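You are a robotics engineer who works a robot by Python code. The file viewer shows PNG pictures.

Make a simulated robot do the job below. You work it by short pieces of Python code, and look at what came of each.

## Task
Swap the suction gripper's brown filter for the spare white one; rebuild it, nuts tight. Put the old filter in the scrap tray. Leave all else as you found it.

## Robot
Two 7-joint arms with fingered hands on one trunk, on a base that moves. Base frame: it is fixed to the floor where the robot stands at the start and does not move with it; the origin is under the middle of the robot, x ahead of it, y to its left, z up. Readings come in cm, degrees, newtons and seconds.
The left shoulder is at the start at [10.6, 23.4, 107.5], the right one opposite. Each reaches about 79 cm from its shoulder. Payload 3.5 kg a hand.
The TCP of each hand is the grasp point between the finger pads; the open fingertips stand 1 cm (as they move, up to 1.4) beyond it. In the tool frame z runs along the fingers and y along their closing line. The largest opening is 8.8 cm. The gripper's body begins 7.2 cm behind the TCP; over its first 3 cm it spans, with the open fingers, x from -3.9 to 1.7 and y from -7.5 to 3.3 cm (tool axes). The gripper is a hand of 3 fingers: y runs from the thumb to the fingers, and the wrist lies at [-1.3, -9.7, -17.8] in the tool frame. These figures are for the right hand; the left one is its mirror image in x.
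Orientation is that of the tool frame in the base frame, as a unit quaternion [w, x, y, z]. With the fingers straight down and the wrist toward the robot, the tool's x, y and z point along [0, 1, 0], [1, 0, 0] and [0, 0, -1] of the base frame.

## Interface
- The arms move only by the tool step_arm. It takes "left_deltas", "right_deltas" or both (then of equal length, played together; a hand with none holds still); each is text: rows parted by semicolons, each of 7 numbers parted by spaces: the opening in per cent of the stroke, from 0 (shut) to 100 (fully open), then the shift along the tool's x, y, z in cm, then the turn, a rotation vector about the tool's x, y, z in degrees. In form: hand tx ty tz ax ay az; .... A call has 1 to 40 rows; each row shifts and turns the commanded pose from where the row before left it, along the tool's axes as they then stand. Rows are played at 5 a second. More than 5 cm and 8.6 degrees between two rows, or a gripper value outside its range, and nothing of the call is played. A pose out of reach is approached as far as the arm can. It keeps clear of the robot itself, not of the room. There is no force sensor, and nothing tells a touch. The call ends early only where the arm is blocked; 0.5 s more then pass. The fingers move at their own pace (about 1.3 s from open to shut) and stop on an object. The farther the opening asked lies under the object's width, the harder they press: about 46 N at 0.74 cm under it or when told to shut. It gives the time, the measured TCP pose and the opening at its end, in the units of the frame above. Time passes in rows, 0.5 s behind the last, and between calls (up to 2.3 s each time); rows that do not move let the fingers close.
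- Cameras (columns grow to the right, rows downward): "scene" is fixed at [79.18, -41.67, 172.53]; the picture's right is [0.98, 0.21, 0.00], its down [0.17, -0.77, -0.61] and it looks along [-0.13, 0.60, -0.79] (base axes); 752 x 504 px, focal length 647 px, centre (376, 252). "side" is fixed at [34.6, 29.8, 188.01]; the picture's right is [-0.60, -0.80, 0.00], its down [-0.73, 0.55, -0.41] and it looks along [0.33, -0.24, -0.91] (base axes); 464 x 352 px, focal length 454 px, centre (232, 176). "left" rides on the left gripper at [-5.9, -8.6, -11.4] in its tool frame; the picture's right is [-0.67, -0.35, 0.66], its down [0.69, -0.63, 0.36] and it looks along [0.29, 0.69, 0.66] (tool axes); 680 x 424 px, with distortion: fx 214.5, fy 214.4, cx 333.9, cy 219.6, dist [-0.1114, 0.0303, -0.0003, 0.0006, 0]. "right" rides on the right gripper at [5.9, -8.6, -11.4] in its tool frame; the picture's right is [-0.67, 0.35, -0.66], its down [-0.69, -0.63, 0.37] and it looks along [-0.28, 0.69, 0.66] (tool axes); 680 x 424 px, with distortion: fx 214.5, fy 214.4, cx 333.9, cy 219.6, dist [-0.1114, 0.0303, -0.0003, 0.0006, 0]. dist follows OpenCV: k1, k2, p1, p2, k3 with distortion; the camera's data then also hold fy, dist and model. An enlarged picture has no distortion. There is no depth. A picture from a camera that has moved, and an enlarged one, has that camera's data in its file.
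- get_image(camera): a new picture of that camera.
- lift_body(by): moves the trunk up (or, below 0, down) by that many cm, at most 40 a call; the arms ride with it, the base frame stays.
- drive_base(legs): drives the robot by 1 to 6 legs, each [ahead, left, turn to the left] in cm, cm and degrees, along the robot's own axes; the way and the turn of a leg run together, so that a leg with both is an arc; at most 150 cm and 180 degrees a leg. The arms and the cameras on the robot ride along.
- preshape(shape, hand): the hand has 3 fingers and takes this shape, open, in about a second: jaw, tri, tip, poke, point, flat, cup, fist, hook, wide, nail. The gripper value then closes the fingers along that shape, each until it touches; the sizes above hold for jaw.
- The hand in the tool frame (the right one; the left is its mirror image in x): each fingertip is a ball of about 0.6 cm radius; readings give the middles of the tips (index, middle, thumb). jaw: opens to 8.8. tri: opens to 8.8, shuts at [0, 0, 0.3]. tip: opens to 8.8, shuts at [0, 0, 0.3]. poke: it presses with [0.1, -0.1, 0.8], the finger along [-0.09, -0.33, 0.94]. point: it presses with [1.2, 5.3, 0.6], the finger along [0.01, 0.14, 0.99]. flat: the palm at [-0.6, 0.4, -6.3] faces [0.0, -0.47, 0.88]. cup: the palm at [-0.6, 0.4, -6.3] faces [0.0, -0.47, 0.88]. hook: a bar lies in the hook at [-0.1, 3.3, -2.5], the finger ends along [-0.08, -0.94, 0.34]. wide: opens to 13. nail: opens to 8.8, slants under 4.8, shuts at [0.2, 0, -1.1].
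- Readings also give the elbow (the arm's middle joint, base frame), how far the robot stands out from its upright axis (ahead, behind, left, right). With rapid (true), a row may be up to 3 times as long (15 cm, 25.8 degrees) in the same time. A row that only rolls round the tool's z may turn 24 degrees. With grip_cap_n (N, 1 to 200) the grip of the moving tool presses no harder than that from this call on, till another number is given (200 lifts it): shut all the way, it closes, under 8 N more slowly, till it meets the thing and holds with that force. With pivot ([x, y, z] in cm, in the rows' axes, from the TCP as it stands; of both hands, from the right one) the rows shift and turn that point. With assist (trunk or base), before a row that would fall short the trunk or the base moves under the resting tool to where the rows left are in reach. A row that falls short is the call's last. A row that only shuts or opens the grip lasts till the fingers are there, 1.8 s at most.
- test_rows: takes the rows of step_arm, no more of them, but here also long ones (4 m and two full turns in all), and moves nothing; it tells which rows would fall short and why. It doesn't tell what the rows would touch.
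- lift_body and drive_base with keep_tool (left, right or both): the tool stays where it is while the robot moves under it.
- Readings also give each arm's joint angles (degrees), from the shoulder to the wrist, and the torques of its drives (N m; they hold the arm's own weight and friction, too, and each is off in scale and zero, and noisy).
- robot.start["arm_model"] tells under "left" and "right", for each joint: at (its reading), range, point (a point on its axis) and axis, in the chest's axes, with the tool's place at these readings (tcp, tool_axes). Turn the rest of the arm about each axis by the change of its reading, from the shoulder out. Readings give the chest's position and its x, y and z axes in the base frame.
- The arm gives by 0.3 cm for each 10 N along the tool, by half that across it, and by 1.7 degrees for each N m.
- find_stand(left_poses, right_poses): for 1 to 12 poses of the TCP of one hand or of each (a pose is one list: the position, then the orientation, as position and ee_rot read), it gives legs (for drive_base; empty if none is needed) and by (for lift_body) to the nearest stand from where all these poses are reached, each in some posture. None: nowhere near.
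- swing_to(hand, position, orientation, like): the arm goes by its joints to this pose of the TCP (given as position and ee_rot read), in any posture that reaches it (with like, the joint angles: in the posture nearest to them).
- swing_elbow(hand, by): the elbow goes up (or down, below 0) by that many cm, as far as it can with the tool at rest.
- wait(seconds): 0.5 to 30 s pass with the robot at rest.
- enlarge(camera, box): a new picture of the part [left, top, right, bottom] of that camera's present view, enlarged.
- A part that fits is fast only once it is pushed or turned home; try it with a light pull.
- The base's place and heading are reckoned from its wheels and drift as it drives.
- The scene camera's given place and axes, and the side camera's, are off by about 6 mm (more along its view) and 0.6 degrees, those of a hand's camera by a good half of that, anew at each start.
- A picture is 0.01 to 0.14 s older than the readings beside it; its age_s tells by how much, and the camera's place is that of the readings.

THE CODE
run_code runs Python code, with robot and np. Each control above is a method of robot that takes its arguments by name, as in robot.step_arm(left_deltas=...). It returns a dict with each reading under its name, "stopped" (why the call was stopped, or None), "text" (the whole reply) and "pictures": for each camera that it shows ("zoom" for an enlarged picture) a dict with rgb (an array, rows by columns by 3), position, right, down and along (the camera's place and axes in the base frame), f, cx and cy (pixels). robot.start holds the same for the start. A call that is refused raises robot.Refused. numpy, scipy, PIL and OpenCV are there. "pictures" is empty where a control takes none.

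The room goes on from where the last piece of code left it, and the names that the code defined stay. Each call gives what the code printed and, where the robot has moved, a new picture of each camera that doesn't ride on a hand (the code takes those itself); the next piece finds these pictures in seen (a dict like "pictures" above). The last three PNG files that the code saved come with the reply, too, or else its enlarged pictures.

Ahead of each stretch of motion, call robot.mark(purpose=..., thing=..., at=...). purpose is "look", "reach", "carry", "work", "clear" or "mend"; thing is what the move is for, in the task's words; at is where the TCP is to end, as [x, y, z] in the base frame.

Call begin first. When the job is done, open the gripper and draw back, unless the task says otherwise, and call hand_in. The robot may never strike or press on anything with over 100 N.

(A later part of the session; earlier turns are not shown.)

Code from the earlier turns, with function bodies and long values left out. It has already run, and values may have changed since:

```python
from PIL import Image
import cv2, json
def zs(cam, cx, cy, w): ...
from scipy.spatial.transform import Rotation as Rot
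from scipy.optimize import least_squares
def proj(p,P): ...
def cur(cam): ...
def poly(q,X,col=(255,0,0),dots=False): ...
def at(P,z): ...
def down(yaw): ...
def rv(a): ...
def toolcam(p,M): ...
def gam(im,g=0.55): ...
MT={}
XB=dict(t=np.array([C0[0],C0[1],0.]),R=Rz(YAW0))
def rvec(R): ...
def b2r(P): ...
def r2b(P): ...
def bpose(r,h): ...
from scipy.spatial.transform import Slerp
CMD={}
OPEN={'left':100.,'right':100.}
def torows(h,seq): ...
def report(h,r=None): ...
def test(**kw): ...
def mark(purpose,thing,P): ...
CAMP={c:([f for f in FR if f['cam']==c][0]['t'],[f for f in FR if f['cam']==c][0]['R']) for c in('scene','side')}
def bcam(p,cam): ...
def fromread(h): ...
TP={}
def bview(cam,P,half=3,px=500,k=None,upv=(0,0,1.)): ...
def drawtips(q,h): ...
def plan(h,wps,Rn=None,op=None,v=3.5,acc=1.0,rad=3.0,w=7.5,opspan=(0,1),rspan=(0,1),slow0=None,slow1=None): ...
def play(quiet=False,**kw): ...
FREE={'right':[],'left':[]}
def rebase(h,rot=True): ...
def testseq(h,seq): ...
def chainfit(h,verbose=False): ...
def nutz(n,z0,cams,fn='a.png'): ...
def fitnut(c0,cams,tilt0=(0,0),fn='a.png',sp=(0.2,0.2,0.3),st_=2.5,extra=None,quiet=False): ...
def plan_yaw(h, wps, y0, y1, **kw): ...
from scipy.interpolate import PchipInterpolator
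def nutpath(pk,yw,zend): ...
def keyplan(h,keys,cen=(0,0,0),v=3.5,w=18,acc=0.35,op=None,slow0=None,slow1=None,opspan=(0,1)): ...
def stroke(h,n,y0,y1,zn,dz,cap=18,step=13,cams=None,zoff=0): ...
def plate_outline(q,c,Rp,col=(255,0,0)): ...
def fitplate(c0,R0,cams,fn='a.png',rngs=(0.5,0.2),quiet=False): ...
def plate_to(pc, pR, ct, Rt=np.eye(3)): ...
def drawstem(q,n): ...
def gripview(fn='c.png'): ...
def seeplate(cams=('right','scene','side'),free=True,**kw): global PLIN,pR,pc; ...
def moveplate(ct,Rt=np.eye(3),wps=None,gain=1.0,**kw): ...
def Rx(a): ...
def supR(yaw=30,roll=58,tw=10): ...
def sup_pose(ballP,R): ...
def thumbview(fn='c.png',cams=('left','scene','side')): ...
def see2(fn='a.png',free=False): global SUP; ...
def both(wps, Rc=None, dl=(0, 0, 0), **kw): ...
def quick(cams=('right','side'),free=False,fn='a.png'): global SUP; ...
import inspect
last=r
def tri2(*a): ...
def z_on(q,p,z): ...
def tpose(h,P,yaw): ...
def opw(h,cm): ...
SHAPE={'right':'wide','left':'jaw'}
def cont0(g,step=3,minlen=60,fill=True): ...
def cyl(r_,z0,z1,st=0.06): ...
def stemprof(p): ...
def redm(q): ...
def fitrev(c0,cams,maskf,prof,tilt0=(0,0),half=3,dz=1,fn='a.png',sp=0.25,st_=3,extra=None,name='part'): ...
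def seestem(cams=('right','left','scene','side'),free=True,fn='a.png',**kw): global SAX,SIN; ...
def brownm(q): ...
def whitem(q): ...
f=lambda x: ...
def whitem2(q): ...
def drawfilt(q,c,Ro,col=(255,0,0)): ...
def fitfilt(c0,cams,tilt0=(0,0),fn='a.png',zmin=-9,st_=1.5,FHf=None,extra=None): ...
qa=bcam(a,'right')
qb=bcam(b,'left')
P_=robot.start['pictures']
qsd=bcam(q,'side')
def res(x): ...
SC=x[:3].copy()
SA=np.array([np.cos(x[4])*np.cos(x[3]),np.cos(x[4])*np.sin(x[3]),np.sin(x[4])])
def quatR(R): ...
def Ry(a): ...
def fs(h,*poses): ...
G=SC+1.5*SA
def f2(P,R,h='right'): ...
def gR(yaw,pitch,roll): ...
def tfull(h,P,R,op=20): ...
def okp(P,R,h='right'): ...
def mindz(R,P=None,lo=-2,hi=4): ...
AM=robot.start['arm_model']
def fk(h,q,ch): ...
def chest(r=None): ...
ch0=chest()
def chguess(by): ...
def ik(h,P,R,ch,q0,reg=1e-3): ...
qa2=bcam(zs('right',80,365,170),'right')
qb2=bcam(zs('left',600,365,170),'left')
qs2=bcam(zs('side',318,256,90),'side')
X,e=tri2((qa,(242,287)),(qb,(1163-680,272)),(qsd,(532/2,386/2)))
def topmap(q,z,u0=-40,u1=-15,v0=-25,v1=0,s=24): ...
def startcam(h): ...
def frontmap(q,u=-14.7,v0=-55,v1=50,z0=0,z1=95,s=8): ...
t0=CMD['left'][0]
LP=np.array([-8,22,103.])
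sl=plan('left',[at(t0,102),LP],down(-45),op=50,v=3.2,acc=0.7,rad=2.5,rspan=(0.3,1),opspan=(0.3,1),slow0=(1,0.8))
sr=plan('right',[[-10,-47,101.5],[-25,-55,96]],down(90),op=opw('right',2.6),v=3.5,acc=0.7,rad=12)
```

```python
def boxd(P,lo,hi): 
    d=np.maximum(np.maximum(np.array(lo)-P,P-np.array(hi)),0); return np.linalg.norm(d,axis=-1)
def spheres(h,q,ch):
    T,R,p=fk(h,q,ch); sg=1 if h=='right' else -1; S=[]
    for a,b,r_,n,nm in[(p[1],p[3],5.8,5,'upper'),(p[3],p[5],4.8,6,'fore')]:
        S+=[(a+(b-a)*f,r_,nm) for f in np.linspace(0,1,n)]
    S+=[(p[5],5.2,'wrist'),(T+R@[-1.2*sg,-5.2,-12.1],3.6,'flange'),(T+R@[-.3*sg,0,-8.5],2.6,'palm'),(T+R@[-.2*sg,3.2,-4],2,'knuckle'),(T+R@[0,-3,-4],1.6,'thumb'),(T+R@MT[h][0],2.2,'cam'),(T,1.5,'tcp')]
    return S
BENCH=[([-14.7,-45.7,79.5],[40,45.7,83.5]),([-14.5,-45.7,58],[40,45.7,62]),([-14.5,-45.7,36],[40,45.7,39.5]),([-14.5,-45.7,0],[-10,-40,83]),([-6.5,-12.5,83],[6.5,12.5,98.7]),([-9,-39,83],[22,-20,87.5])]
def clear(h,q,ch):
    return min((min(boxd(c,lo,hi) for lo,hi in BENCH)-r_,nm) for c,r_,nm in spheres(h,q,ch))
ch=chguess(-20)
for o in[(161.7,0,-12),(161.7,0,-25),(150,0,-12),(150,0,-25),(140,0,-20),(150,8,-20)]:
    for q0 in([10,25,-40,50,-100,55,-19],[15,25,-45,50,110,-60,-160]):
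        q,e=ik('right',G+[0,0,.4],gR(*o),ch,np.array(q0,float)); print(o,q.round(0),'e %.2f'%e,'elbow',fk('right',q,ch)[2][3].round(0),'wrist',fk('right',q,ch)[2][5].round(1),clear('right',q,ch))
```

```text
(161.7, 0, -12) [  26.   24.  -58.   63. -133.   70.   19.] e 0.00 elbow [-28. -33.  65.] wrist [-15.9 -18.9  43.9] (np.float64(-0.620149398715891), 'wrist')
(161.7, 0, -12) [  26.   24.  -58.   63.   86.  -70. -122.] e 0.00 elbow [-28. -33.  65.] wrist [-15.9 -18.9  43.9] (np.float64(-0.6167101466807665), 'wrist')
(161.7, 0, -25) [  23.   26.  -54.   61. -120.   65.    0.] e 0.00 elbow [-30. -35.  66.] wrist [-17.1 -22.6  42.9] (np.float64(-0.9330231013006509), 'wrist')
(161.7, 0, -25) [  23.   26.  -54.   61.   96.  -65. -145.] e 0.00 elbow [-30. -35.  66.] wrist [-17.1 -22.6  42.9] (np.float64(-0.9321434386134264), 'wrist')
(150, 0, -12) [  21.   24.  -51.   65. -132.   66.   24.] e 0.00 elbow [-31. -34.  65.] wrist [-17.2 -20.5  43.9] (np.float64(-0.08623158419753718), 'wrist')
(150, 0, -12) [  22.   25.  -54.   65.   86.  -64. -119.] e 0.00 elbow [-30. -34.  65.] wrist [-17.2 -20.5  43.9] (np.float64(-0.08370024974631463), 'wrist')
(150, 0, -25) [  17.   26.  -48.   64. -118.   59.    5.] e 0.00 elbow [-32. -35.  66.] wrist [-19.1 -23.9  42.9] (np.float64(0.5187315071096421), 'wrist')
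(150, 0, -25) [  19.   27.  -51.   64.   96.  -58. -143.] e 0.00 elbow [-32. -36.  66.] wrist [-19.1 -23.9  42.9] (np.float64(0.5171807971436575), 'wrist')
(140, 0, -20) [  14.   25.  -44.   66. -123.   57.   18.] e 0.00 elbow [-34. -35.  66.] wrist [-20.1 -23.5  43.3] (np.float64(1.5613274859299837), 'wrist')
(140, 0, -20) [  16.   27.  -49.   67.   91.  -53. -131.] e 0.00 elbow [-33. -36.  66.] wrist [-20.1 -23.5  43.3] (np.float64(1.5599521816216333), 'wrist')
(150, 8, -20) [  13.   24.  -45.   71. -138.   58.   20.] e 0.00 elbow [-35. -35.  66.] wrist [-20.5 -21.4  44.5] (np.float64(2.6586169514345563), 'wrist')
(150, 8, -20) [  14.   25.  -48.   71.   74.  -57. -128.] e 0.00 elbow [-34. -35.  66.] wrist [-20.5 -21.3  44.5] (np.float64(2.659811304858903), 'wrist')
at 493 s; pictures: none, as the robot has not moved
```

```python
q0=np.array(last['right_joint angles'],float)
def eul(R):
    y=R[:,1]; yaw=np.degrees(np.arctan2(y[1],y[0])); M=down(yaw).T@R; return np.round([yaw,*np.degrees(rvec(M))[:2]],0)
def jpath(keys,n=20):
    K=np.array(keys,float); s=np.concatenate([[0],np.cumsum(np.linalg.norm(np.diff(K,axis=0),axis=1))]); return PchipInterpolator(s,K)(np.linspace(0,s[-1],n))
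qh=np.array([22,48,-55,66,-120,60,-5.])
for q in jpath([q0,qh],12):
    T,R,p=fk('right',q,ch0); print(q.round(0),T.round(0),eul(R),'elbow',p[3].round(0),'wrist',p[5].round(0),clear('right',q,ch0))
for by in(-10,-20):
    T,R,p=fk('right',qh,ch0); q,e=ik('right',T+[0,0,by],R,chguess(by),qh); print(by,q.round(0),e,fk('right',q,chguess(by))[2][3],clear('right',q,chguess(by)))
```

```text
[ 115.   78. -108.  139. -143.   72. -107.] [ -3. -19. 102.] [ 5. -0. -0.] elbow [-21. -46. 131.] wrist [-13. -21. 120.] (np.float64(5.661043458488663), 'tcp')
[ 106.   75. -103.  133. -141.   71.  -98.] [ -1. -18. 100.] [-7.  4.  8.] elbow [-20. -46. 129.] wrist [-10. -21. 118.] (np.float64(4.273259714265462), 'tcp')
[  98.   72.  -98.  126. -139.   70.  -89.] [  1. -18.  97.] [-18.  10.  14.] elbow [-18. -45. 126.] wrist [ -7. -21. 115.] (np.float64(3.84265679467374), 'tcp')
[  90.   69.  -93.  119. -137.   69.  -79.] [  3. -18.  94.] [-31.  18.  19.] elbow [-17. -45. 123.] wrist [ -5. -22. 112.] (np.float64(3.85116565386409), 'tcp')
[  81.   67.  -88.  113. -134.   67.  -70.] [  4. -18.  90.] [-44.  26.  22.] elbow [-17. -45. 119.] wrist [ -3. -23. 109.] (np.float64(1.918645451733965), 'tcp')
[  73.   64.  -84.  106. -132.   66.  -61.] [  5. -19.  87.] [-59.  34.  21.] elbow [-17. -45. 116.] wrist [ -1. -24. 105.] (np.float64(-1.759278016220577), 'knuckle')
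[  64.   61.  -79.   99. -130.   65.  -52.] [  6. -21.  82.] [-77.  41.  17.] elbow [-18. -45. 112.] wrist [ -0. -26. 101.] (np.float64(-2.0), 'knuckle')
[  56.   59.  -74.   93. -128.   64.  -42.] [  5. -23.  77.] [-100.   46.    9.] elbow [-19. -45. 109.] wrist [ -0. -28.  96.] (np.float64(-2.6), 'palm')
[  47.   56.  -69.   86. -126.   63.  -33.] [  4. -26.  72.] [-125.   47.   -1.] elbow [-21. -45. 105.] wrist [ -1. -31.  91.] (np.float64(-3.6), 'flange')
[  39.   53.  -65.   79. -124.   62.  -24.] [  1. -29.  67.] [-150.   43.  -10.] elbow [-24. -45. 102.] wrist [ -3. -33.  86.] (np.float64(-5.2), 'wrist')
[  30.   51.  -60.   73. -122.   61.  -14.] [ -4. -33.  61.] [-172.   37.  -15.] elbow [-27. -45.  99.] wrist [ -6. -36.  81.] (np.float64(-5.2), 'wrist')
[  22.   48.  -55.   66. -120.   60.   -5.] [-10. -36.  56.] [170.  28. -14.] elbow [-31. -45.  97.] wrist [-11. -40.  76.] (np.float64(-4.76924555521335), 'wrist')
-10 [  22.   54.  -51.   78. -124.   58.    2.] 0.00011322625262956414 [-29.819 -47.108  86.749] (np.float64(-4.769637281961612), 'wrist')
-20 [  20.   60.  -46.   89. -127.   58.    8.] 0.0001985803672197136 [-29.025 -49.12   76.625] (np.float64(-4.769893477382429), 'wrist')
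at 493 s; pictures: none, as the robot has not moved
```

```python
from scipy.optimize import minimize
def fkf(h,Q,ch):
    m=AM[h]; n=len(Q); R=np.tile(np.eye(3),(n,1,1)); t=np.zeros((n,3)); pts=[]
    for i in range(7):
        p=np.array(m['point'][i]); a=np.array(m['axis'][i]); a=a/np.linalg.norm(a); pts.append(R@p+t)
        Ri=Rot.from_rotvec(np.outer(np.radians(Q[:,i]-m['at'][i]),a)).as_matrix(); t=np.einsum('nij,nj->ni',R,p-Ri@p)+t; R=R@Ri
    T=R@np.array(m['tcp'])+t; Rt=R@np.array(m['tool_axes']).T; c,Rc=ch
    return c+T@Rc.T,Rc@Rt,c+np.stack(pts,1)@Rc.T
def sph(h,Q,ch):
    T,R,p=fkf(h,Q,ch); sg=1 if h=='right' else -1; C=[];r_=[]
    for a,b,rr,fs_ in[(1,3,5.8,(.5,.75,1)),(3,5,4.8,(.2,.4,.6,.8))]:
        for f in fs_: C.append(p[:,a]+(p[:,b]-p[:,a])*f); r_.append(rr)
    C.append(p[:,5]); r_.append(5.2)
    for X,rr in[([-1.2*sg,-5.2,-12.1],3.6),([-.3*sg,0,-8.5],2.6),([-.2*sg,3.2,-4],2),([0,-3,-4],1.6),(MT[h][0],2.2),([0,0,0],1.5)]: C.append(T+R@np.array(X,float)); r_.append(rr)
    return np.stack(C,1),np.array(r_),T,R,p
def gaps(h,Q,ch):
    C,r_,T,R,p=sph(h,Q,ch); gb=np.min([boxd(C,lo,hi) for lo,hi in BENCH],0)-r_
    Cc=(C-ch[0])@ch[1]; gs=np.minimum(np.minimum(boxd(Cc,[-12,-15,-32],[12,15,8]),boxd(Cc,[-10,-10,8],[14,10,38])),boxd(C,[-65,-14.5,0],[-29,14.5,ch[0][2]-28]))-r_
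    return gb,gs,T,R,p
def optpath(h,qa_,qb_,ch,init,mb=6,ms=4,n=26):
    rg=np.array(AM[h]['range'])
    def res(x):
        Q=jpath([qa_,*x.reshape(-1,7),qb_],n); gb,gs,T,R,p=gaps(h,Q,ch); w=np.minimum(1,np.minimum(np.arange(n),np.arange(n)[::-1])/3)[:,None]
        return np.concatenate([(3*w*np.maximum(0,mb-gb)).ravel(),(3*w*np.maximum(0,ms-gs)).ravel(),0.5*np.diff(T,axis=0).ravel(),0.12*np.diff(Q,axis=0).ravel(),np.diff(T,2,axis=0).ravel(),np.maximum(0,np.abs(Q-rg.mean(1))-np.diff(rg,axis=1).T/2+12).ravel()*0.3])
    s=least_squares(res,np.array(init,float).ravel(),max_nfev=60); return s.x.reshape(-1,7),s.cost
def showpath(h,Q,ch):
    gb,gs,T,R,p=gaps(h,Q,ch)
    for i in range(len(Q)): print(Q[i].round(0),T[i].round(0),eul(R[i]),'el',p[i,3].round(0),'gap %.1f self %.1f'%(gb[i].min(),gs[i].min()))
# hanging pose at the high trunk that rides down to 16 cm right of and 14 cm above the stem
PH=np.array([-28,-36,62.]); RH=gR(150,0,-25)
qh,e=ik('right',PH,RH,ch0,np.array([0,35,-45,60,-118,59,5.])); print(qh.round(0),e)
V,c_=optpath('right',q0,qh,ch0,[[80,95,-70,125,-135,68,-75],[30,70,-40,90,-125,62,-30]]); print(c_)
QP=jpath([q0,*V,qh],14); showpath('right',QP,ch0)
for by in(-10,-20):
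    q,e=ik('right',PH+[0,0,by],RH,chguess(by),qh); showpath('right',q[None],chguess(by))
```

```text
[  -3.   59.  -38.   83. -103.   79.  -12.] 0.00013449103103828767
46.590763381763296
[ 115.   78. -108.  139. -143.   72. -107.] [ -3. -19. 102.] [ 5. -0. -0.] el [-21. -46. 131.] gap 5.7 self 13.4
[ 106.   82. -100.  135. -131.   79. -102.] [ -4. -22. 101.] [-18.  12.   6.] el [-23. -48. 129.] gap 8.3 self 14.4
[  96.   86.  -93.  130. -120.   85.  -96.] [ -6. -25.  99.] [-40.  26.   5.] el [-24. -50. 127.] gap 9.6 self 15.3
[  86.   90.  -87.  125. -109.   89.  -91.] [ -9. -28.  97.] [-67.  38.  -4.] el [-26. -51. 125.] gap 7.7 self 16.1
[ 75.  92. -82. 120. -99.  93. -86.] [-12. -30.  95.] [-98.  44. -21.] el [-28. -52. 124.] gap 6.1 self 16.7
[ 64.  95. -78. 115. -88.  94. -81.] [-14. -32.  93.] [-129.   41.  -39.] el [-30. -53. 122.] gap 6.1 self 17.2
[ 50.  97. -74. 109. -76.  94. -76.] [-17. -34.  91.] [-158.   29.  -55.] el [-32. -54. 121.] gap 6.3 self 17.7
[ 35.  98. -72. 103. -63.  94. -72.] [-21. -37.  88.] [180.  15. -61.] el [-34. -54. 120.] gap 6.1 self 18.0
[ 24.  99. -69.  98. -58.  94. -67.] [-23. -40.  86.] [168.   6. -57.] el [-36. -54. 120.] gap 6.6 self 18.2
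[ 17.  97. -64.  94. -60.  93. -60.] [-25. -42.  83.] [162.   0. -50.] el [-37. -55. 119.] gap 7.2 self 18.3
[  9.  91. -59.  91. -64.  91. -50.] [-27. -43.  79.] [158.  -4. -44.] el [-38. -55. 116.] gap 8.8 self 18.3
[  3.  83. -53.  87. -72.  88. -39.] [-29. -42.  74.] [155.  -7. -37.] el [-39. -54. 111.] gap 8.0 self 18.1
[ -1.  72. -46.  85. -85.  84. -27.] [-30. -39.  68.] [152.  -6. -31.] el [-40. -53. 106.] gap 5.5 self 17.3
[  -3.   59.  -38.   83. -103.   79.  -12.] [-28. -36.  62.] [150.  -0. -25.] el [-42. -49. 100.] gap 3.0 self 15.7
[  -5.   62.  -33.   90. -102.   75.  -10.] [-28. -36.  52.] [150.  -0. -25.] el [-41. -51.  91.] gap 3.1 self 16.2
[  -9.   65.  -27.   97. -101.   72.   -9.] [-28. -36.  42.] [150.  -0. -25.] el [-40. -51.  81.] gap 3.1 self 16.7
at 493 s; pictures: none, as the robot has not moved
```

```python
def jrows(h,keys,ch,Pend,Rend,op=None,v=3.5,w=7.8,acc=0.22):
    Q=jpath(keys,400); T,R,p=fkf(h,Q,ch); f=np.linspace(0,1,len(Q))
    T=T+np.outer(1-f,CMD[h][0]-T[0])+np.outer(f,Pend-T[-1]); a0=rvec(CMD[h][1]@R[0].T); a1=rvec(Rend@R[-1].T)
    R=np.array([rv(a0*(1-g)+a1*g)@r_ for g,r_ in zip(f,R)]); Rr=Rot.from_matrix(R)
    ds=np.maximum(np.linalg.norm(np.diff(T,axis=0),axis=1)/v,np.degrees((Rr[:-1].inv()*Rr[1:]).magnitude())/w); S=np.concatenate([[0],np.cumsum(ds)])
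    sp=np.minimum(1,np.sqrt(2*acc*np.minimum(S,S[-1]-S))+0.05); tt=np.concatenate([[0],np.cumsum(ds/((sp[1:]+sp[:-1])/2))]); n=int(np.ceil(tt[-1]))
    ff=np.interp(np.arange(1,n+1)/n*tt[-1],tt,f); sl_=Slerp(f,Rr); op=OPEN[h] if op is None else op
    return [(OPEN[h]+(op-OPEN[h])*g,np.array([np.interp(g,f,T[:,k]) for k in range(3)]),sl_(g).as_matrix()) for g in ff]
PH=np.array([-31.5,-36,62.])
qh,e=ik('right',PH,RH,ch0,qh); V,c_=optpath('right',q0,qh,ch0,V,mb=7); showpath('right',jpath([q0,*V,qh],10),ch0)
sr=jrows('right',[q0,*V,qh],ch0,PH,RH,op=opw('right',2.6)); print(len(sr),testseq('right',sr[:40]),test(right=sr))
```

```text
[ 115.   78. -108.  139. -143.   72. -107.] [ -3. -19. 102.] [ 5. -0. -0.] el [-21. -46. 131.] gap 5.7 self 13.4
[ 103.   86.  -98.  133. -124.   81. -100.] [ -5. -24. 100.] [-28.  20.   7.] el [-24. -49. 129.] gap 10.1 self 15.0
[  90.   92.  -90.  127. -107.   86.  -92.] [ -9. -28.  98.] [-62.  40.  -1.] el [-27. -51. 126.] gap 9.0 self 16.2
[ 74.  98. -83. 122. -92.  88. -85.] [-13. -30.  95.] [-106.   48.  -24.] el [-30. -53. 124.] gap 6.9 self 17.1
[ 57. 102. -78. 117. -78.  88. -77.] [-17. -33.  93.] [-147.   37.  -47.] el [-33. -54. 124.] gap 8.0 self 17.6
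[ 37. 104. -75. 112. -66.  83. -69.] [-22. -37.  88.] [-173.   22.  -54.] el [-36. -54. 123.] gap 7.5 self 17.9
[ 22. 102. -69. 107. -67.  80. -58.] [-27. -40.  83.] [177.  11. -46.] el [-37. -54. 121.] gap 7.3 self 18.1
[  8.  94. -61. 101. -71.  78. -45.] [-30. -41.  77.] [169.   2. -39.] el [-38. -55. 117.] gap 8.9 self 18.3
[ -2.  80. -50.  94. -82.  77. -30.] [-32. -40.  70.] [161.  -2. -33.] el [-40. -54. 110.] gap 6.9 self 17.9
[  -8.   60.  -37.   86. -103.   76.  -12.] [-31. -36.  62.] [150.  -0. -25.] el [-44. -50. 101.] gap 6.4 self 15.9
35 every row is in reach ok
at 493 s; pictures: scene, side
```

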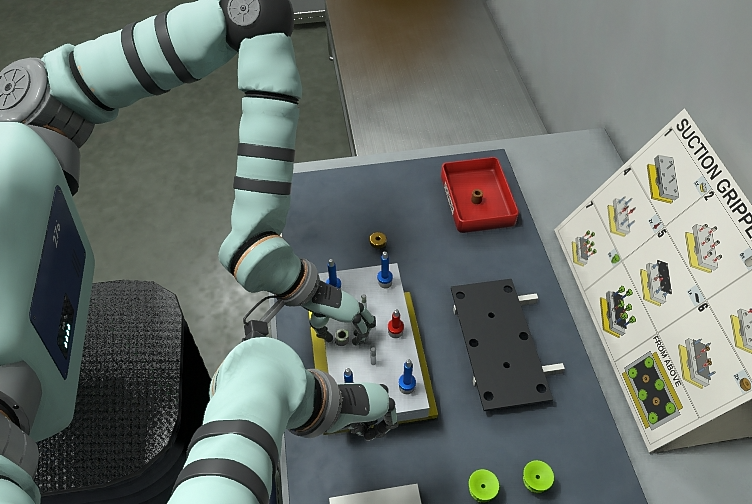

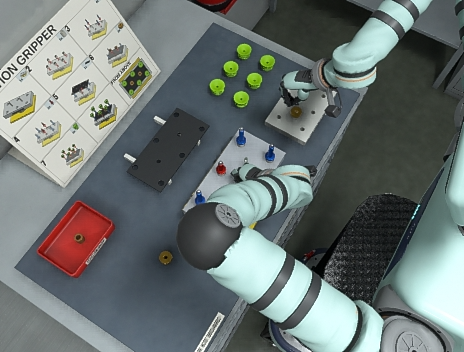

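```python
mark('mend','fallen red stem',G+[0,0,.3])
r=play(left=sl,right=sr)
print(r['right_joint angles'],r['left_joint angles'],r2b(r['right_elbow']),r2b(r['left_elbow']),r['trunk travel left (down, up)'],r['chest position'])
Image.fromarray(np.hstack([gam(np.asarray(cur(c)['rgb']),.7) for c in('left','right')])).save('a.png')
```

```text
left t=500.9 pos [ -8.15  21.94 102.84] err [-0.15 -0.06 -0.16] ypr [-45.     0.05  -0.13] w 4.25 tips [[-0.6, 2.69, 0.35], [0.99, 2.86, 0.38], [-0.02, -2.96, 0.32]] 
right t=500.9 pos [-31.5  -36.07  61.8 ] err [-0.   -0.07 -0.2 ] ypr [150.11 -25.    -0.04] w 2.44 tips [[0.61, 1.8, 0.31], [-0.84, 1.83, 0.32], [-0.01, -1.91, 0.33]] 
[40.2, 69.4, -116.3, 87.0, -31.7, 39.3, -32.7] [127.7, 101.1, -126.4, 140.2, 96.9, -39.4, 27.6] [-28.689 -50.233 107.154] [-31.93   50.421 130.204] [-25.0, 20.4] [25.72, -12.31, 117.42]
at 501 s; pictures: scene, side, a.png
```

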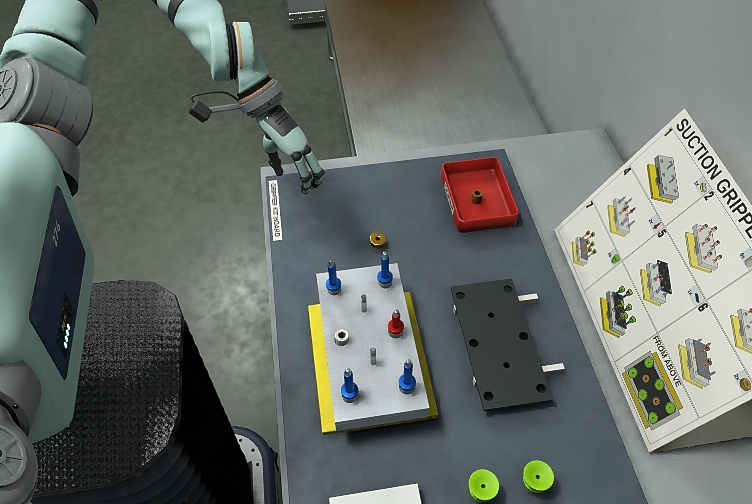

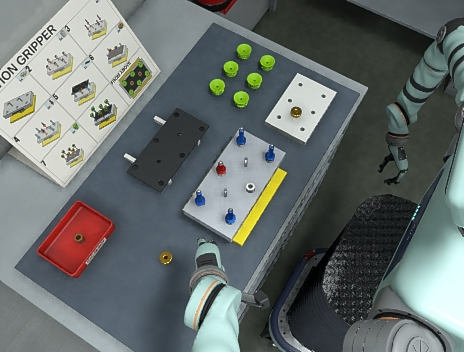

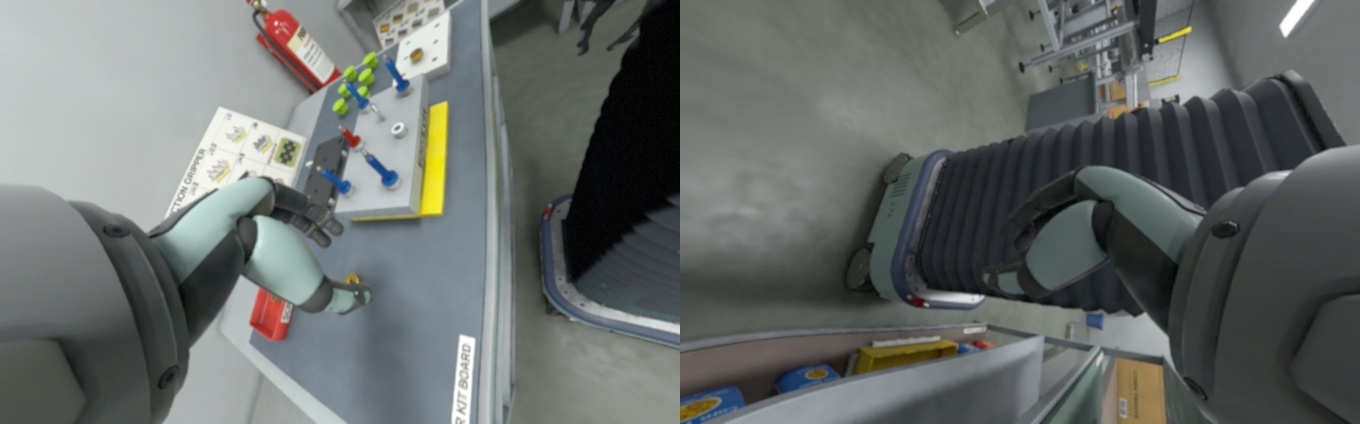

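```python
r=robot.lift_body(by=-20,keep_tool='left'); last=r; print(r['text'])
for h in('left','right'): print(h,bpose(r,h)[0],eul(bpose(r,h)[1]),r2b(r[h+'_elbow']))
ch1=chest(); print(ch1)
Image.fromarray(np.hstack([gam(np.asarray(cur(c)['rgb']),.7) for c in('left','right')])).save('a.png')
```

```text
time_s: 504.5
left_position: [51.5, 21.77, 102.78]
left_ee_rot: [0.002, 0.838, 0.546, 0.002]
left_width: 4.25
left_shape: jaw
left_fingertips: [[-0.6, 2.69, 0.35], [0.99, 2.86, 0.38], [-0.02, -2.96, 0.32]]
left_joint angles: [168.8, 111.8, -88.0, 131.1, 159.6, -100.1, 49.4]
left_joint torques: [2.69, -5.66, 2.43, -3.52, -0.07, 0.31, 0.04]
left_elbow: [24.68, 42.67, 105.31]
right_position: [50.79, -40.83, 41.76]
right_ee_rot: [0.167, -0.636, 0.74, 0.139]
right_width: 2.47
right_shape: wide
right_fingertips: [[0.61, 1.8, 0.31], [-0.84, 1.83, 0.32], [-0.01, -1.91, 0.33]]
right_joint angles: [28.7, 84.3, -90.6, 103.0, -48.4, 31.3, -24.0]
right_joint torques: [1.18, 12.69, -0.26, 0.53, -0.02, 0.58, 0.0]
right_elbow: [61.61, -55.48, 86.41]
trunk travel left (down, up): [-5.0, 40.4]
robot x, y, heading: [25.01, -12.1, 21.1]
stands out: [41.9, 26.4, 58.3, 59.7]
chest position: [34.31, -9.02, 94.87]
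chest axes: [[0.8494, 0.3247, -0.416], [-0.3569, 0.9341, 0.0004], [0.3887, 0.1482, 0.9094]]
left [ -8.104  22.032 103.006] [-45.  -0.   0.] [-25.566  51.206 105.553]
right [-31.384 -36.057  41.962] [150.   0. -25.] [-26.576 -53.648  86.602]
(array([-35.254,  -0.469,  95.09 ]), array([[ 0.909,  0.005,  0.416],
       [-0.004,  1.   , -0.003],
       [-0.416,  0.001,  0.909]]))
at 505 s; pictures: scene, side, a.png
```

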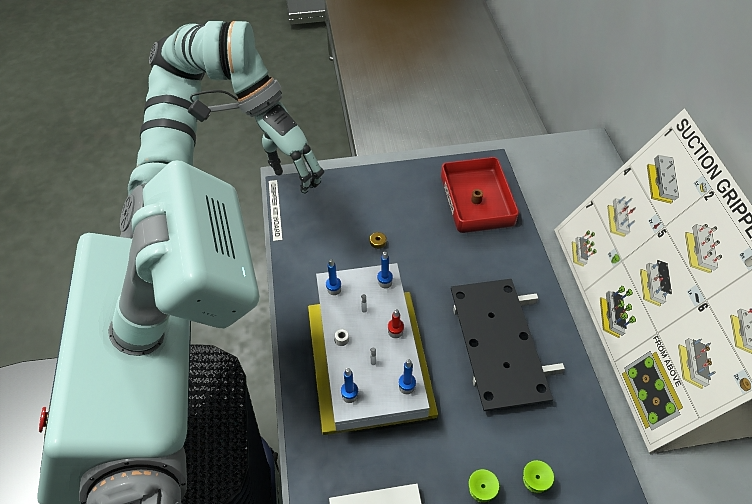

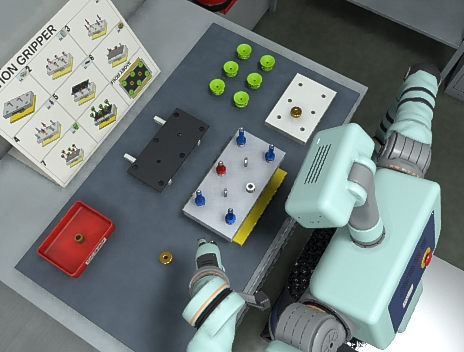

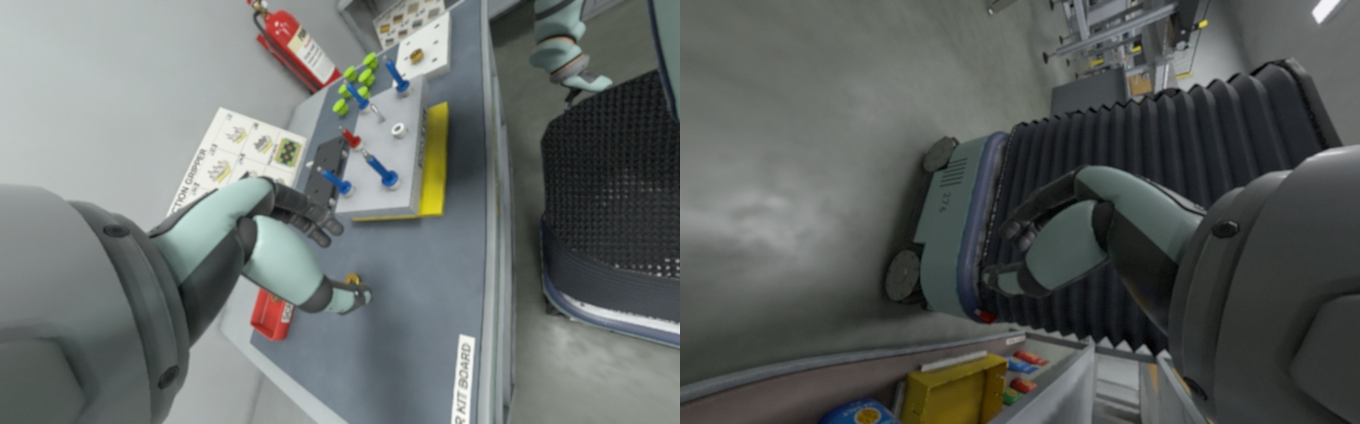

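```python
for h in('left','right'):
    TP[h]=bpose(last,h); CAMP[h]=fromread(h)
print(CMD['right'][0],CMD['left'][0])
# the commanded poses after the trunk's move
CMD['right']=(CMD['right'][0]+[0,0,-20],CMD['right'][1]); FREE['right']=[]; FREE['left']=[]
q=bview('right',SC,6,700); q['rgb']=gam(q['rgb'],.6)
def drawst(q,c,a,col=(0,255,0)):
    e1=np.cross(a,[0,0,1.]); e1/=np.linalg.norm(e1); e2=np.cross(a,e1); tt=np.linspace(0,2*np.pi,21)
    for r_,s_ in[(.35,-1.8),(1.2,-.6),(1.2,0),(.6,2.9),(.25,3.9)]: poly(q,c+s_*a+r_*(np.outer(np.cos(tt),e1)+np.outer(np.sin(tt),e2)),col,dots=True)
drawst(q,SC,SA); qv1=dict(q)
q2=bview('right',[-25,-13,42],26,700); q2['rgb']=gam(q2['rgb'],.55)
for u in(-28,-25,-22): poly(q2,np.array([[u,-11,z] for z in np.linspace(25,65,9)]),(0,255,0),dots=True)
Image.fromarray(np.hstack([q['rgb'],q2['rgb']])).save('a.png')
def trow(h,wps):
    r=robot.test_rows(**{h+'_deltas':torows(h,[(OPEN[h],np.array(P,float),R) for P,R in wps])}); return r['text'].split('\n')[0][:230]
for o in[(161.7,0,-12),(161.7,0,-25),(150,0,-12),(150,0,-25),(140,0,-20),(150,8,-20),(150,0,-40)]:
    R=gR(*o); print(o,trow('right',[([-26,-24,32],R),(G+[0,0,3],R),(G+[0,0,1],R),(G+[0,0,.5],R),(G,R),(G-[0,0,.5],R)]))
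```

```text
[-31.5 -36.   62. ] [ -8.  22. 103.]
(161.7, 0, -12) right hand would fall short: row 5, 6 (row 5: the arm would meet the robot's body; short by 0.6 cm and 0.0 degrees; no clear posture reaches the last pose from here; it does with the base 0.0 cm ahead and 10.0 to the left; with as
(161.7, 0, -25) right hand would fall short: row 5, 6 (row 5: the arm would meet the robot's body; short by 0.7 cm and 0.0 degrees; no clear posture reaches the last pose from here; it does with the base 0.0 cm ahead and 10.0 to the left; with as
(150, 0, -12) right hand would fall short: row 5, 6 (row 5: the arm would meet the robot's body; short by 0.6 cm and 0.0 degrees; no clear posture reaches the last pose from here; it does with the base -7.1 cm ahead and 7.1 to the left; with as
(150, 0, -25) right hand would fall short: row 5, 6 (row 5: the arm would meet the robot's body; short by 0.7 cm and 0.0 degrees; no clear posture reaches the last pose from here; it does with the base 0.0 cm ahead and 10.0 to the left; with as
(140, 0, -20) right hand would fall short: row 2, 3, 4, 5, 6 (row 2: the arm would meet the robot's body; short by 3.6 cm and 0.0 degrees; no clear posture reaches the last pose from here; it does with the base -7.1 cm ahead and 7.1 to the left
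(150, 8, -20) right hand would fall short: row 2, 3, 4, 5, 6 (row 2: the arm would meet the robot's body; short by 5.9 cm and 0.0 degrees; no clear posture reaches the last pose from here; it does with the base -7.1 cm ahead and 7.1 to the left
(150, 0, -40) right hand would fall short: row 2, 5, 6 (row 2: the arm would meet the robot's body; short by 3.5 cm and 0.0 degrees; no clear posture reaches the last pose from here; with assist the robot looks for a place from which the rows a
at 505 s; pictures: scene, side, a.png
```

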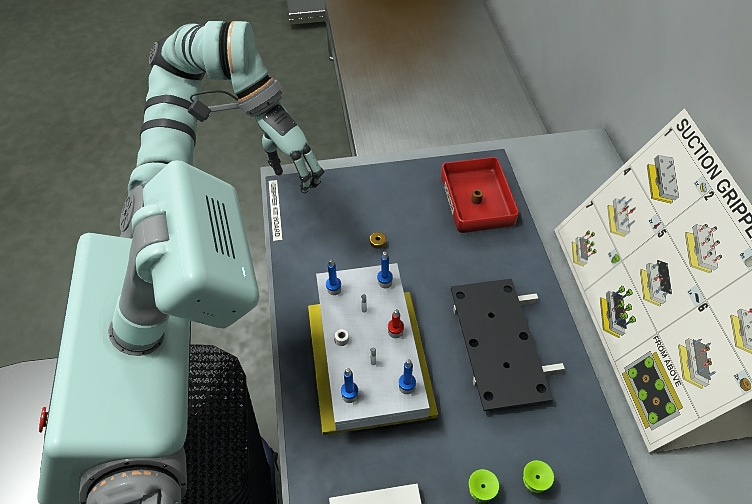

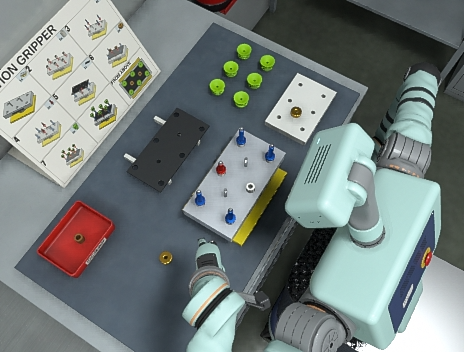

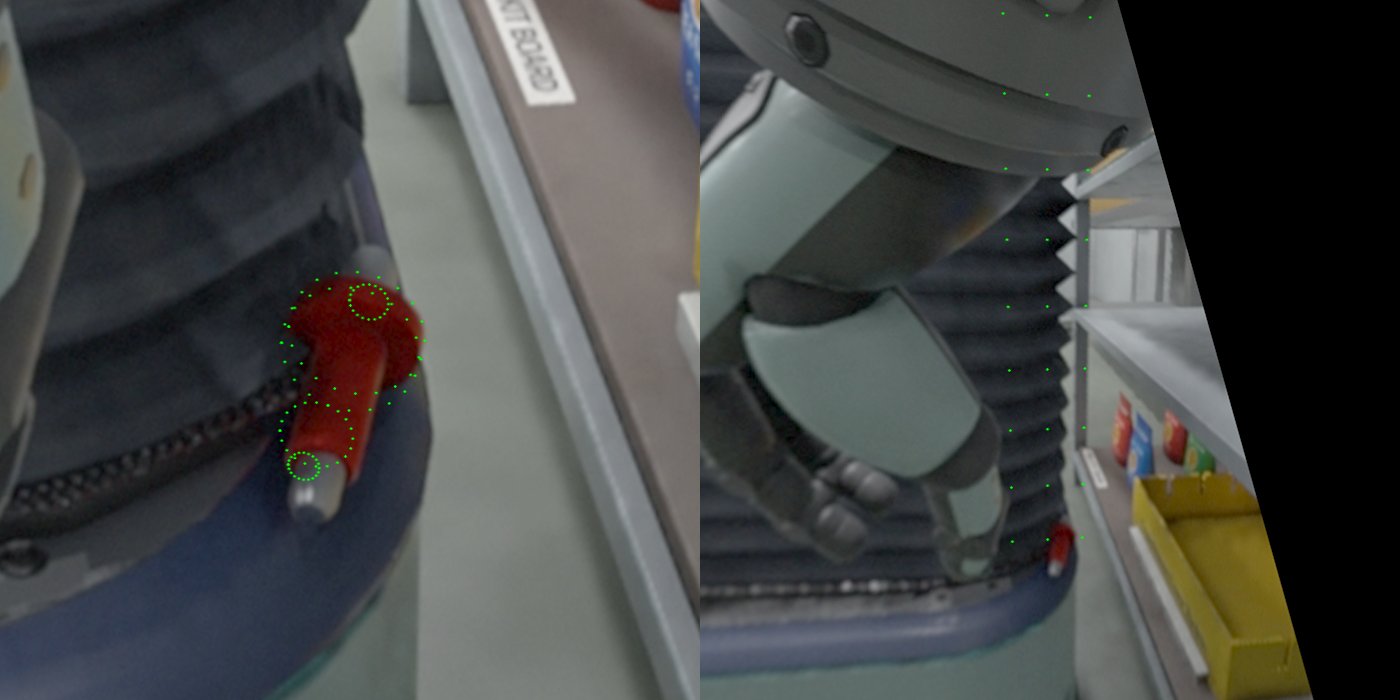

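```python
import re
def minnorm(h,q,seq,ch,W=np.ones(7)):
    q=np.array(q,float); out=[]
    for o,P,R in seq:
        for it in range(4):
            T,Rt,p=fkf(h,np.vstack([q,q+0.01*np.eye(7)]),ch); J=np.array([np.concatenate([T[i+1]-T[0],20*rvec(Rt[i+1]@Rt[0].T)])/0.01 for i in range(7)]).T
            e=np.concatenate([P-T[0],20*rvec(R@Rt[0].T)]); Jw=J/W; q=q+(Jw.T@np.linalg.solve(Jw@Jw.T+1e-4*np.eye(6),e))/W
        out.append(q.copy())
    return np.array(out)
print('pred',minnorm('right',q0,sr,ch0)[-1].round(0),'seen [40.2, 69.4, -116.3, 87.0, -31.7, 39.3, -32.7]')
q1=np.array(last['right_joint angles']); RG=gR(155,0,-20)
ap=plan('right',[[-26.5,-24,32],G+[0,0,3]],RG,v=2.5,rad=6); Q=minnorm('right',q1,ap,ch1); showpath('right',Q[::3],ch1)
def lowest(P,R,op=None):
    seq=[(OPEN['right'] if op is None else op,np.array(X,float),R) for X in([-26,-24,32],at(P,27.5),at(P,24))]
    s=robot.test_rows(right_deltas=torows('right',seq))['text']; m=re.search(r'row (\d): (.*?); short by ([\d.]+) cm',s)
    return (m.group(1),round(24+float(m.group(3)),1)) if m else 'free'
for u in(-24.3,-23,-22,-21,-20):
    print(u,[lowest([u,v,0],RG) for v in(-11,-13.5,-16,-19)])
print([lowest(G,RG,op) for op in(0,20,40,70,100)])
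```

```text
pred [  44.   68. -123.   87.  -24.   38.  -37.] seen [40.2, 69.4, -116.3, 87.0, -31.7, 39.3, -32.7]
[ 30.  83. -91. 102. -49.  31. -22.] [-31. -35.  41.] [150.   0. -25.] el [-26. -53.  86.] gap 6.3 self 17.6
[ 38.  72. -98.  97. -55.  26.  -8.] [-29. -30.  37.] [151.   0. -24.] el [-24. -51.  81.] gap 4.0 self 13.6
[  46.   58. -105.   90.  -59.   23.    5.] [-27. -25.  33.] [153.   0. -22.] el [-20. -47.  76.] gap -0.5 self 8.1
[  53.   45. -112.   83.  -61.   19.   19.] [-25. -18.  30.] [155.   0. -20.] el [-16. -41.  73.] gap -4.2 self 1.6
[  56.   36. -114.   77.  -61.   19.   25.] [-24. -14.  29.] [155.  -0. -20.] el [-15. -36.  71.] gap -3.4 self -0.7
-24.3 [('3', 26.4), ('3', 26.4), ('3', 26.6), ('3', 26.5)]
-23 [('3', 26.4), ('3', 26.4), ('3', 26.6), ('3', 26.5)]
-22 [('3', 26.4), ('3', 26.4), ('3', 26.5), ('3', 26.5)]
-21 [('3', 26.4), ('3', 26.4), ('3', 26.4), ('3', 26.5)]
-20 [('3', 26.5), ('3', 26.4), ('3', 26.4), ('3', 26.5)]
[('3', 26.4), ('3', 26.4), ('3', 26.4), ('3', 26.4), ('3', 26.4)]
at 505 s; pictures: scene, side
```

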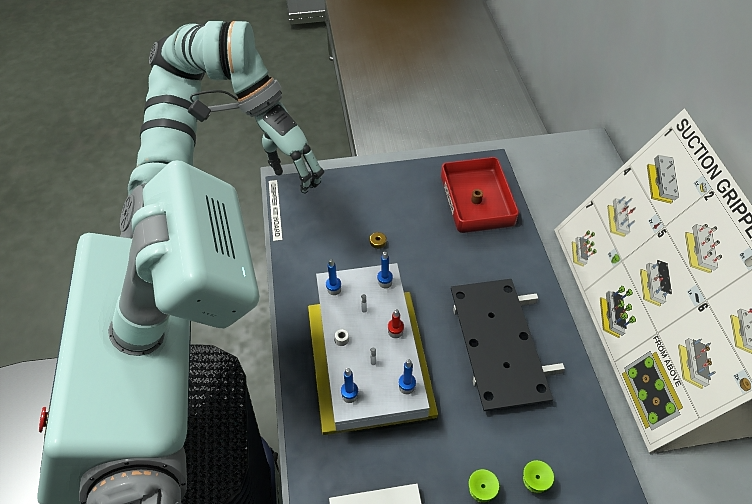

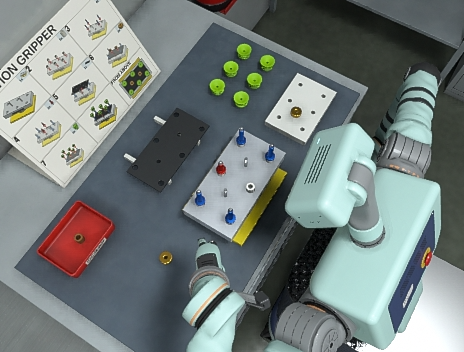

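```python
for u,v in[(-19,-13.5),(-18,-13.5),(-17,-13.5),(-16,-13.5),(-24,-21),(-24,-23),(-24,-25)]: print(u,v,lowest([u,v,0],RG))
r=robot.preshape(shape='tip',hand='right'); last=r; OPEN['right']=100; SHAPE['right']='tip'; report('right')
CAMP['right']=fromread('right'); TP['right']=bpose(last,'right'); t,R=TP['right']
q=bview('right',t+R@[0,0,-2],9,700); drawtips(q,'right'); Image.fromarray(gam(q['rgb'],.6)).save('a.png')
```

```text
-19 -13.5 ('3', 25.4)
-18 -13.5 free
-17 -13.5 free
-16 -13.5 free
-24 -21 ('3', 26.5)
-24 -23 ('3', 25.8)
-24 -25 free
right t=505.4 pos [-31.38 -36.05  41.92] err [ 0.12 -0.05 -0.08] ypr [150.08 -25.01   0.11] w 7.79 tips [[-0.03, 4.87, 0.19], [-0.8, -0.31, -3.77], [0.01, -4.98, 0.07]]
at 506 s; pictures: scene, side, a.png
```

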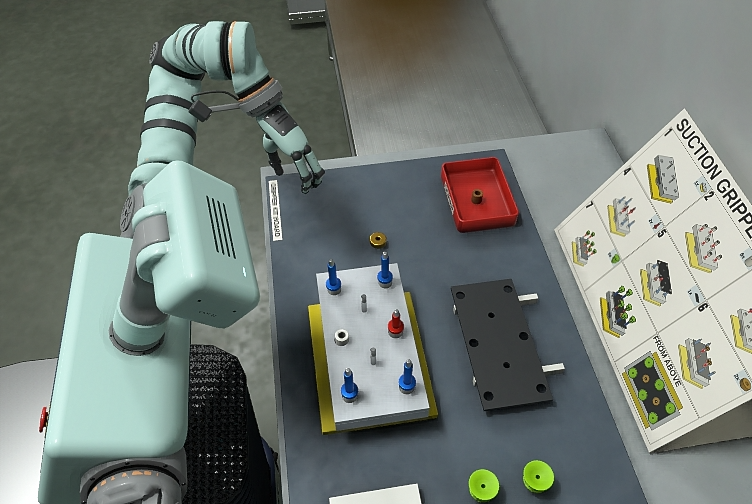

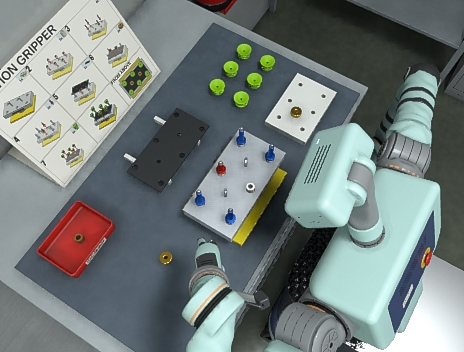

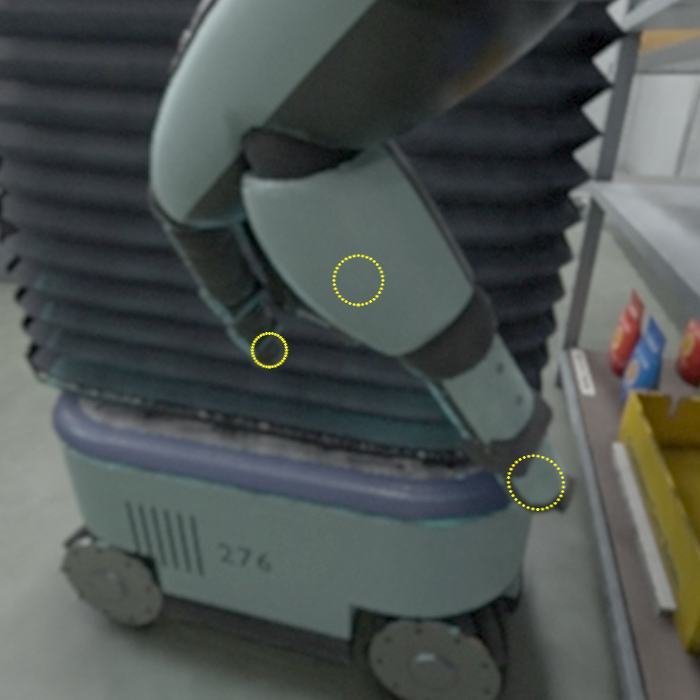

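```python
SC=np.array([-23.87,-12.09,25.8]); az=np.radians(-108.3); SA=np.array([np.cos(az)*np.cos(.2),np.sin(az)*np.cos(.2),-np.sin(.2)])
RG=gR(160,0,-42); GC=SC-0.3*SA; print(GC)
PA=np.array([-27.5,-26,33.]); RA=gR(156,0,-36)
q1=np.array(last['right_joint angles'])
for seed in([0,50,-30,90,-105,60,0],[10,55,-50,90,-90,50,-10]):
    qa_,e=ik('right',PA,RA,ch1,np.array(seed,float)); print('posture',qa_.round(0),e)
    showpath('right',jpath([q1,qa_],6),ch1)
    keep=CMD['right']; CMD['right']=(PA,RA); ap=plan('right',[at(GC,29.5)+[-.5,-1.5,0],at(GC,26.3)],RG,v=2.5,rad=3); CMD['right']=keep
    print('  then'); showpath('right',minnorm('right',qa_,ap,ch1)[[3,6,-1]],ch1)
```

```text
[-23.778 -11.811  25.86 ]
posture [   5.   47.  -38.   81. -103.   68.  -22.] 0.00020681504280131377
[ 29.  84. -91. 103. -48.  31. -24.] [-32. -36.  42.] [150.   0. -25.] el [-27. -54.  87.] gap 6.8 self 17.8
[ 24.  77. -80.  98. -59.  39. -24.] [-30. -32.  40.] [155.  -0. -32.] el [-28. -53.  83.] gap 4.8 self 16.1
[ 19.  69. -70.  94. -70.  46. -23.] [-29. -29.  38.] [158.   0. -36.] el [-29. -51.  80.] gap 3.3 self 13.0
[ 14.  62. -59.  90. -81.  53. -23.] [-27. -27.  37.] [160.   1. -39.] el [-32. -50.  77.] gap 2.4 self 10.9
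[ 10.  55. -49.  85. -92.  61. -23.] [-27. -26.  35.] [159.   1. -38.] el [-34. -48.  74.] gap 2.2 self 10.0
[   5.   47.  -38.   81. -103.   68.  -22.] [-28. -26.  33.] [156.   0. -36.] el [-37. -45.  72.] gap 2.9 self 10.1
  then
[  10.   39.  -42.   77. -107.   67.  -19.] [-26. -19.  31.] [158.  -0. -38.] el [-35. -42.  69.] gap 3.6 self 3.7
[  17.   29.  -45.   66. -108.   66.  -23.] [-24. -13.  28.] [160.  -0. -42.] el [-32. -37.  66.] gap 0.1 self -1.1
[  20.   24.  -46.   56. -106.   66.  -28.] [-24. -12.  26.] [160.   0. -42.] el [-31. -34.  65.] gap -1.2 self -0.6
posture [ 12.  53. -53.  81. -88.  57. -21.] 0.00014241700282053486
[ 29.  84. -91. 103. -48.  31. -24.] [-32. -36.  42.] [150.   0. -25.] el [-27. -54.  87.] gap 6.8 self 17.8
[ 25.  78. -83.  99. -56.  37. -23.] [-30. -33.  40.] [154.   0. -30.] el [-27. -53.  84.] gap 5.3 self 17.0
[ 22.  72. -76.  94. -64.  42. -23.] [-29. -31.  38.] [156.   0. -33.] el [-28. -52.  81.] gap 4.1 self 14.8
[ 18.  66. -68.  90. -72.  47. -22.] [-28. -29.  36.] [157.   0. -35.] el [-30. -50.  78.] gap 3.2 self 12.7
[ 15.  60. -60.  86. -80.  52. -22.] [-28. -27.  35.] [157.   0. -36.] el [-31. -49.  75.] gap 2.8 self 11.2
[ 12.  53. -53.  81. -88.  57. -21.] [-28. -26.  33.] [156.   0. -36.] el [-33. -47.  73.] gap 2.9 self 10.1
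  then
[ 17.  45. -56.  77. -92.  56. -16.] [-26. -19.  31.] [158.  -0. -38.] el [-32. -44.  70.] gap 3.6 self 3.7
[ 23.  34. -58.  66. -93.  57. -21.] [-24. -13.  28.] [160.  -0. -42.] el [-30. -38.  67.] gap 0.1 self -1.1
[ 25.  28. -58.  56. -91.  58. -27.] [-24. -12.  26.] [160.   0. -42.] el [-29. -35.  65.] gap -1.2 self -0.6
at 506 s; pictures: none, as the robot has not moved
```

```python
qold=bview('right',SC,4,600)
PA=np.array([-29,-26.5,33.5]); RA=gR(156,0,-30)
qa_,e=ik('right',PA,RA,ch1,np.array([0,48,-30,82,-108,66,-18.])); print(qa_.round(0)); showpath('right',jpath([q1,qa_],5),ch1)
r=robot.swing_to(hand='right',position=[float(v) for v in b2r(PA)],orientation=quatR(RA),like=[float(v) for v in qa_]); last=r
CMD['right']=(PA.copy(),RA.copy()); report('right'); print(r['right_joint angles'],r2b(r['right_elbow']),r['chest position'])
CAMP['right']=fromread('right'); TP['right']=bpose(last,'right')
q=bview('right',SC,4,600); qnew=dict(q); q['rgb']=gam(q['rgb'],.6); drawst(q,SC,SA)
q2=bview('right',[-16,-10,36],16,600); q2['rgb']=gam(q2['rgb'],.6)
for z in(36,38.5): poly(q2,np.array([[-14.5,v,z] for v in np.linspace(-30,40,29)]),(0,255,0),dots=True)
Image.fromarray(np.hstack([q['rgb'],q2['rgb']])).save('a.png'); Image.fromarray(gam(np.asarray(cur('right')['rgb']),.7)).save('b.png')
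```

```text
[   1.   47.  -36.   86. -113.   69.  -12.]
[ 29.  84. -91. 103. -48.  31. -24.] [-32. -36.  42.] [150.   0. -25.] el [-27. -54.  87.] gap 6.8 self 17.8
[ 22.  75. -77.  99. -65.  41. -21.] [-30. -31.  40.] [157.  -1. -33.] el [-28. -52.  82.] gap 4.8 self 14.7
[ 15.  66. -63.  95. -81.  50. -18.] [-29. -27.  38.] [160.  -1. -37.] el [-31. -51.  78.] gap 3.5 self 11.0
[  8.  56. -49.  91. -97.  60. -15.] [-28. -26.  36.] [160.   0. -36.] el [-34. -48.  75.] gap 3.2 self 9.6
[   1.   47.  -36.   86. -113.   69.  -12.] [-29. -27.  33.] [156.  -0. -30.] el [-38. -45.  73.] gap 3.9 self 10.4
right t=507.2 pos [-28.96 -26.46  33.59] err [0.04 0.04 0.09] ypr [155.98 -29.94  -0.03] w 8.31 tips [[-0.03, 4.87, 0.19], [-0.84, -0.25, -3.81], [0.01, -4.98, 0.07]] 
[0.4, 47.5, -34.9, 87.6, -113.4, 69.4, -12.2] [-38.429 -45.224  72.728] [34.46, -9.0, 94.72]
at 507 s; pictures: scene, side, a.png, b.png
```

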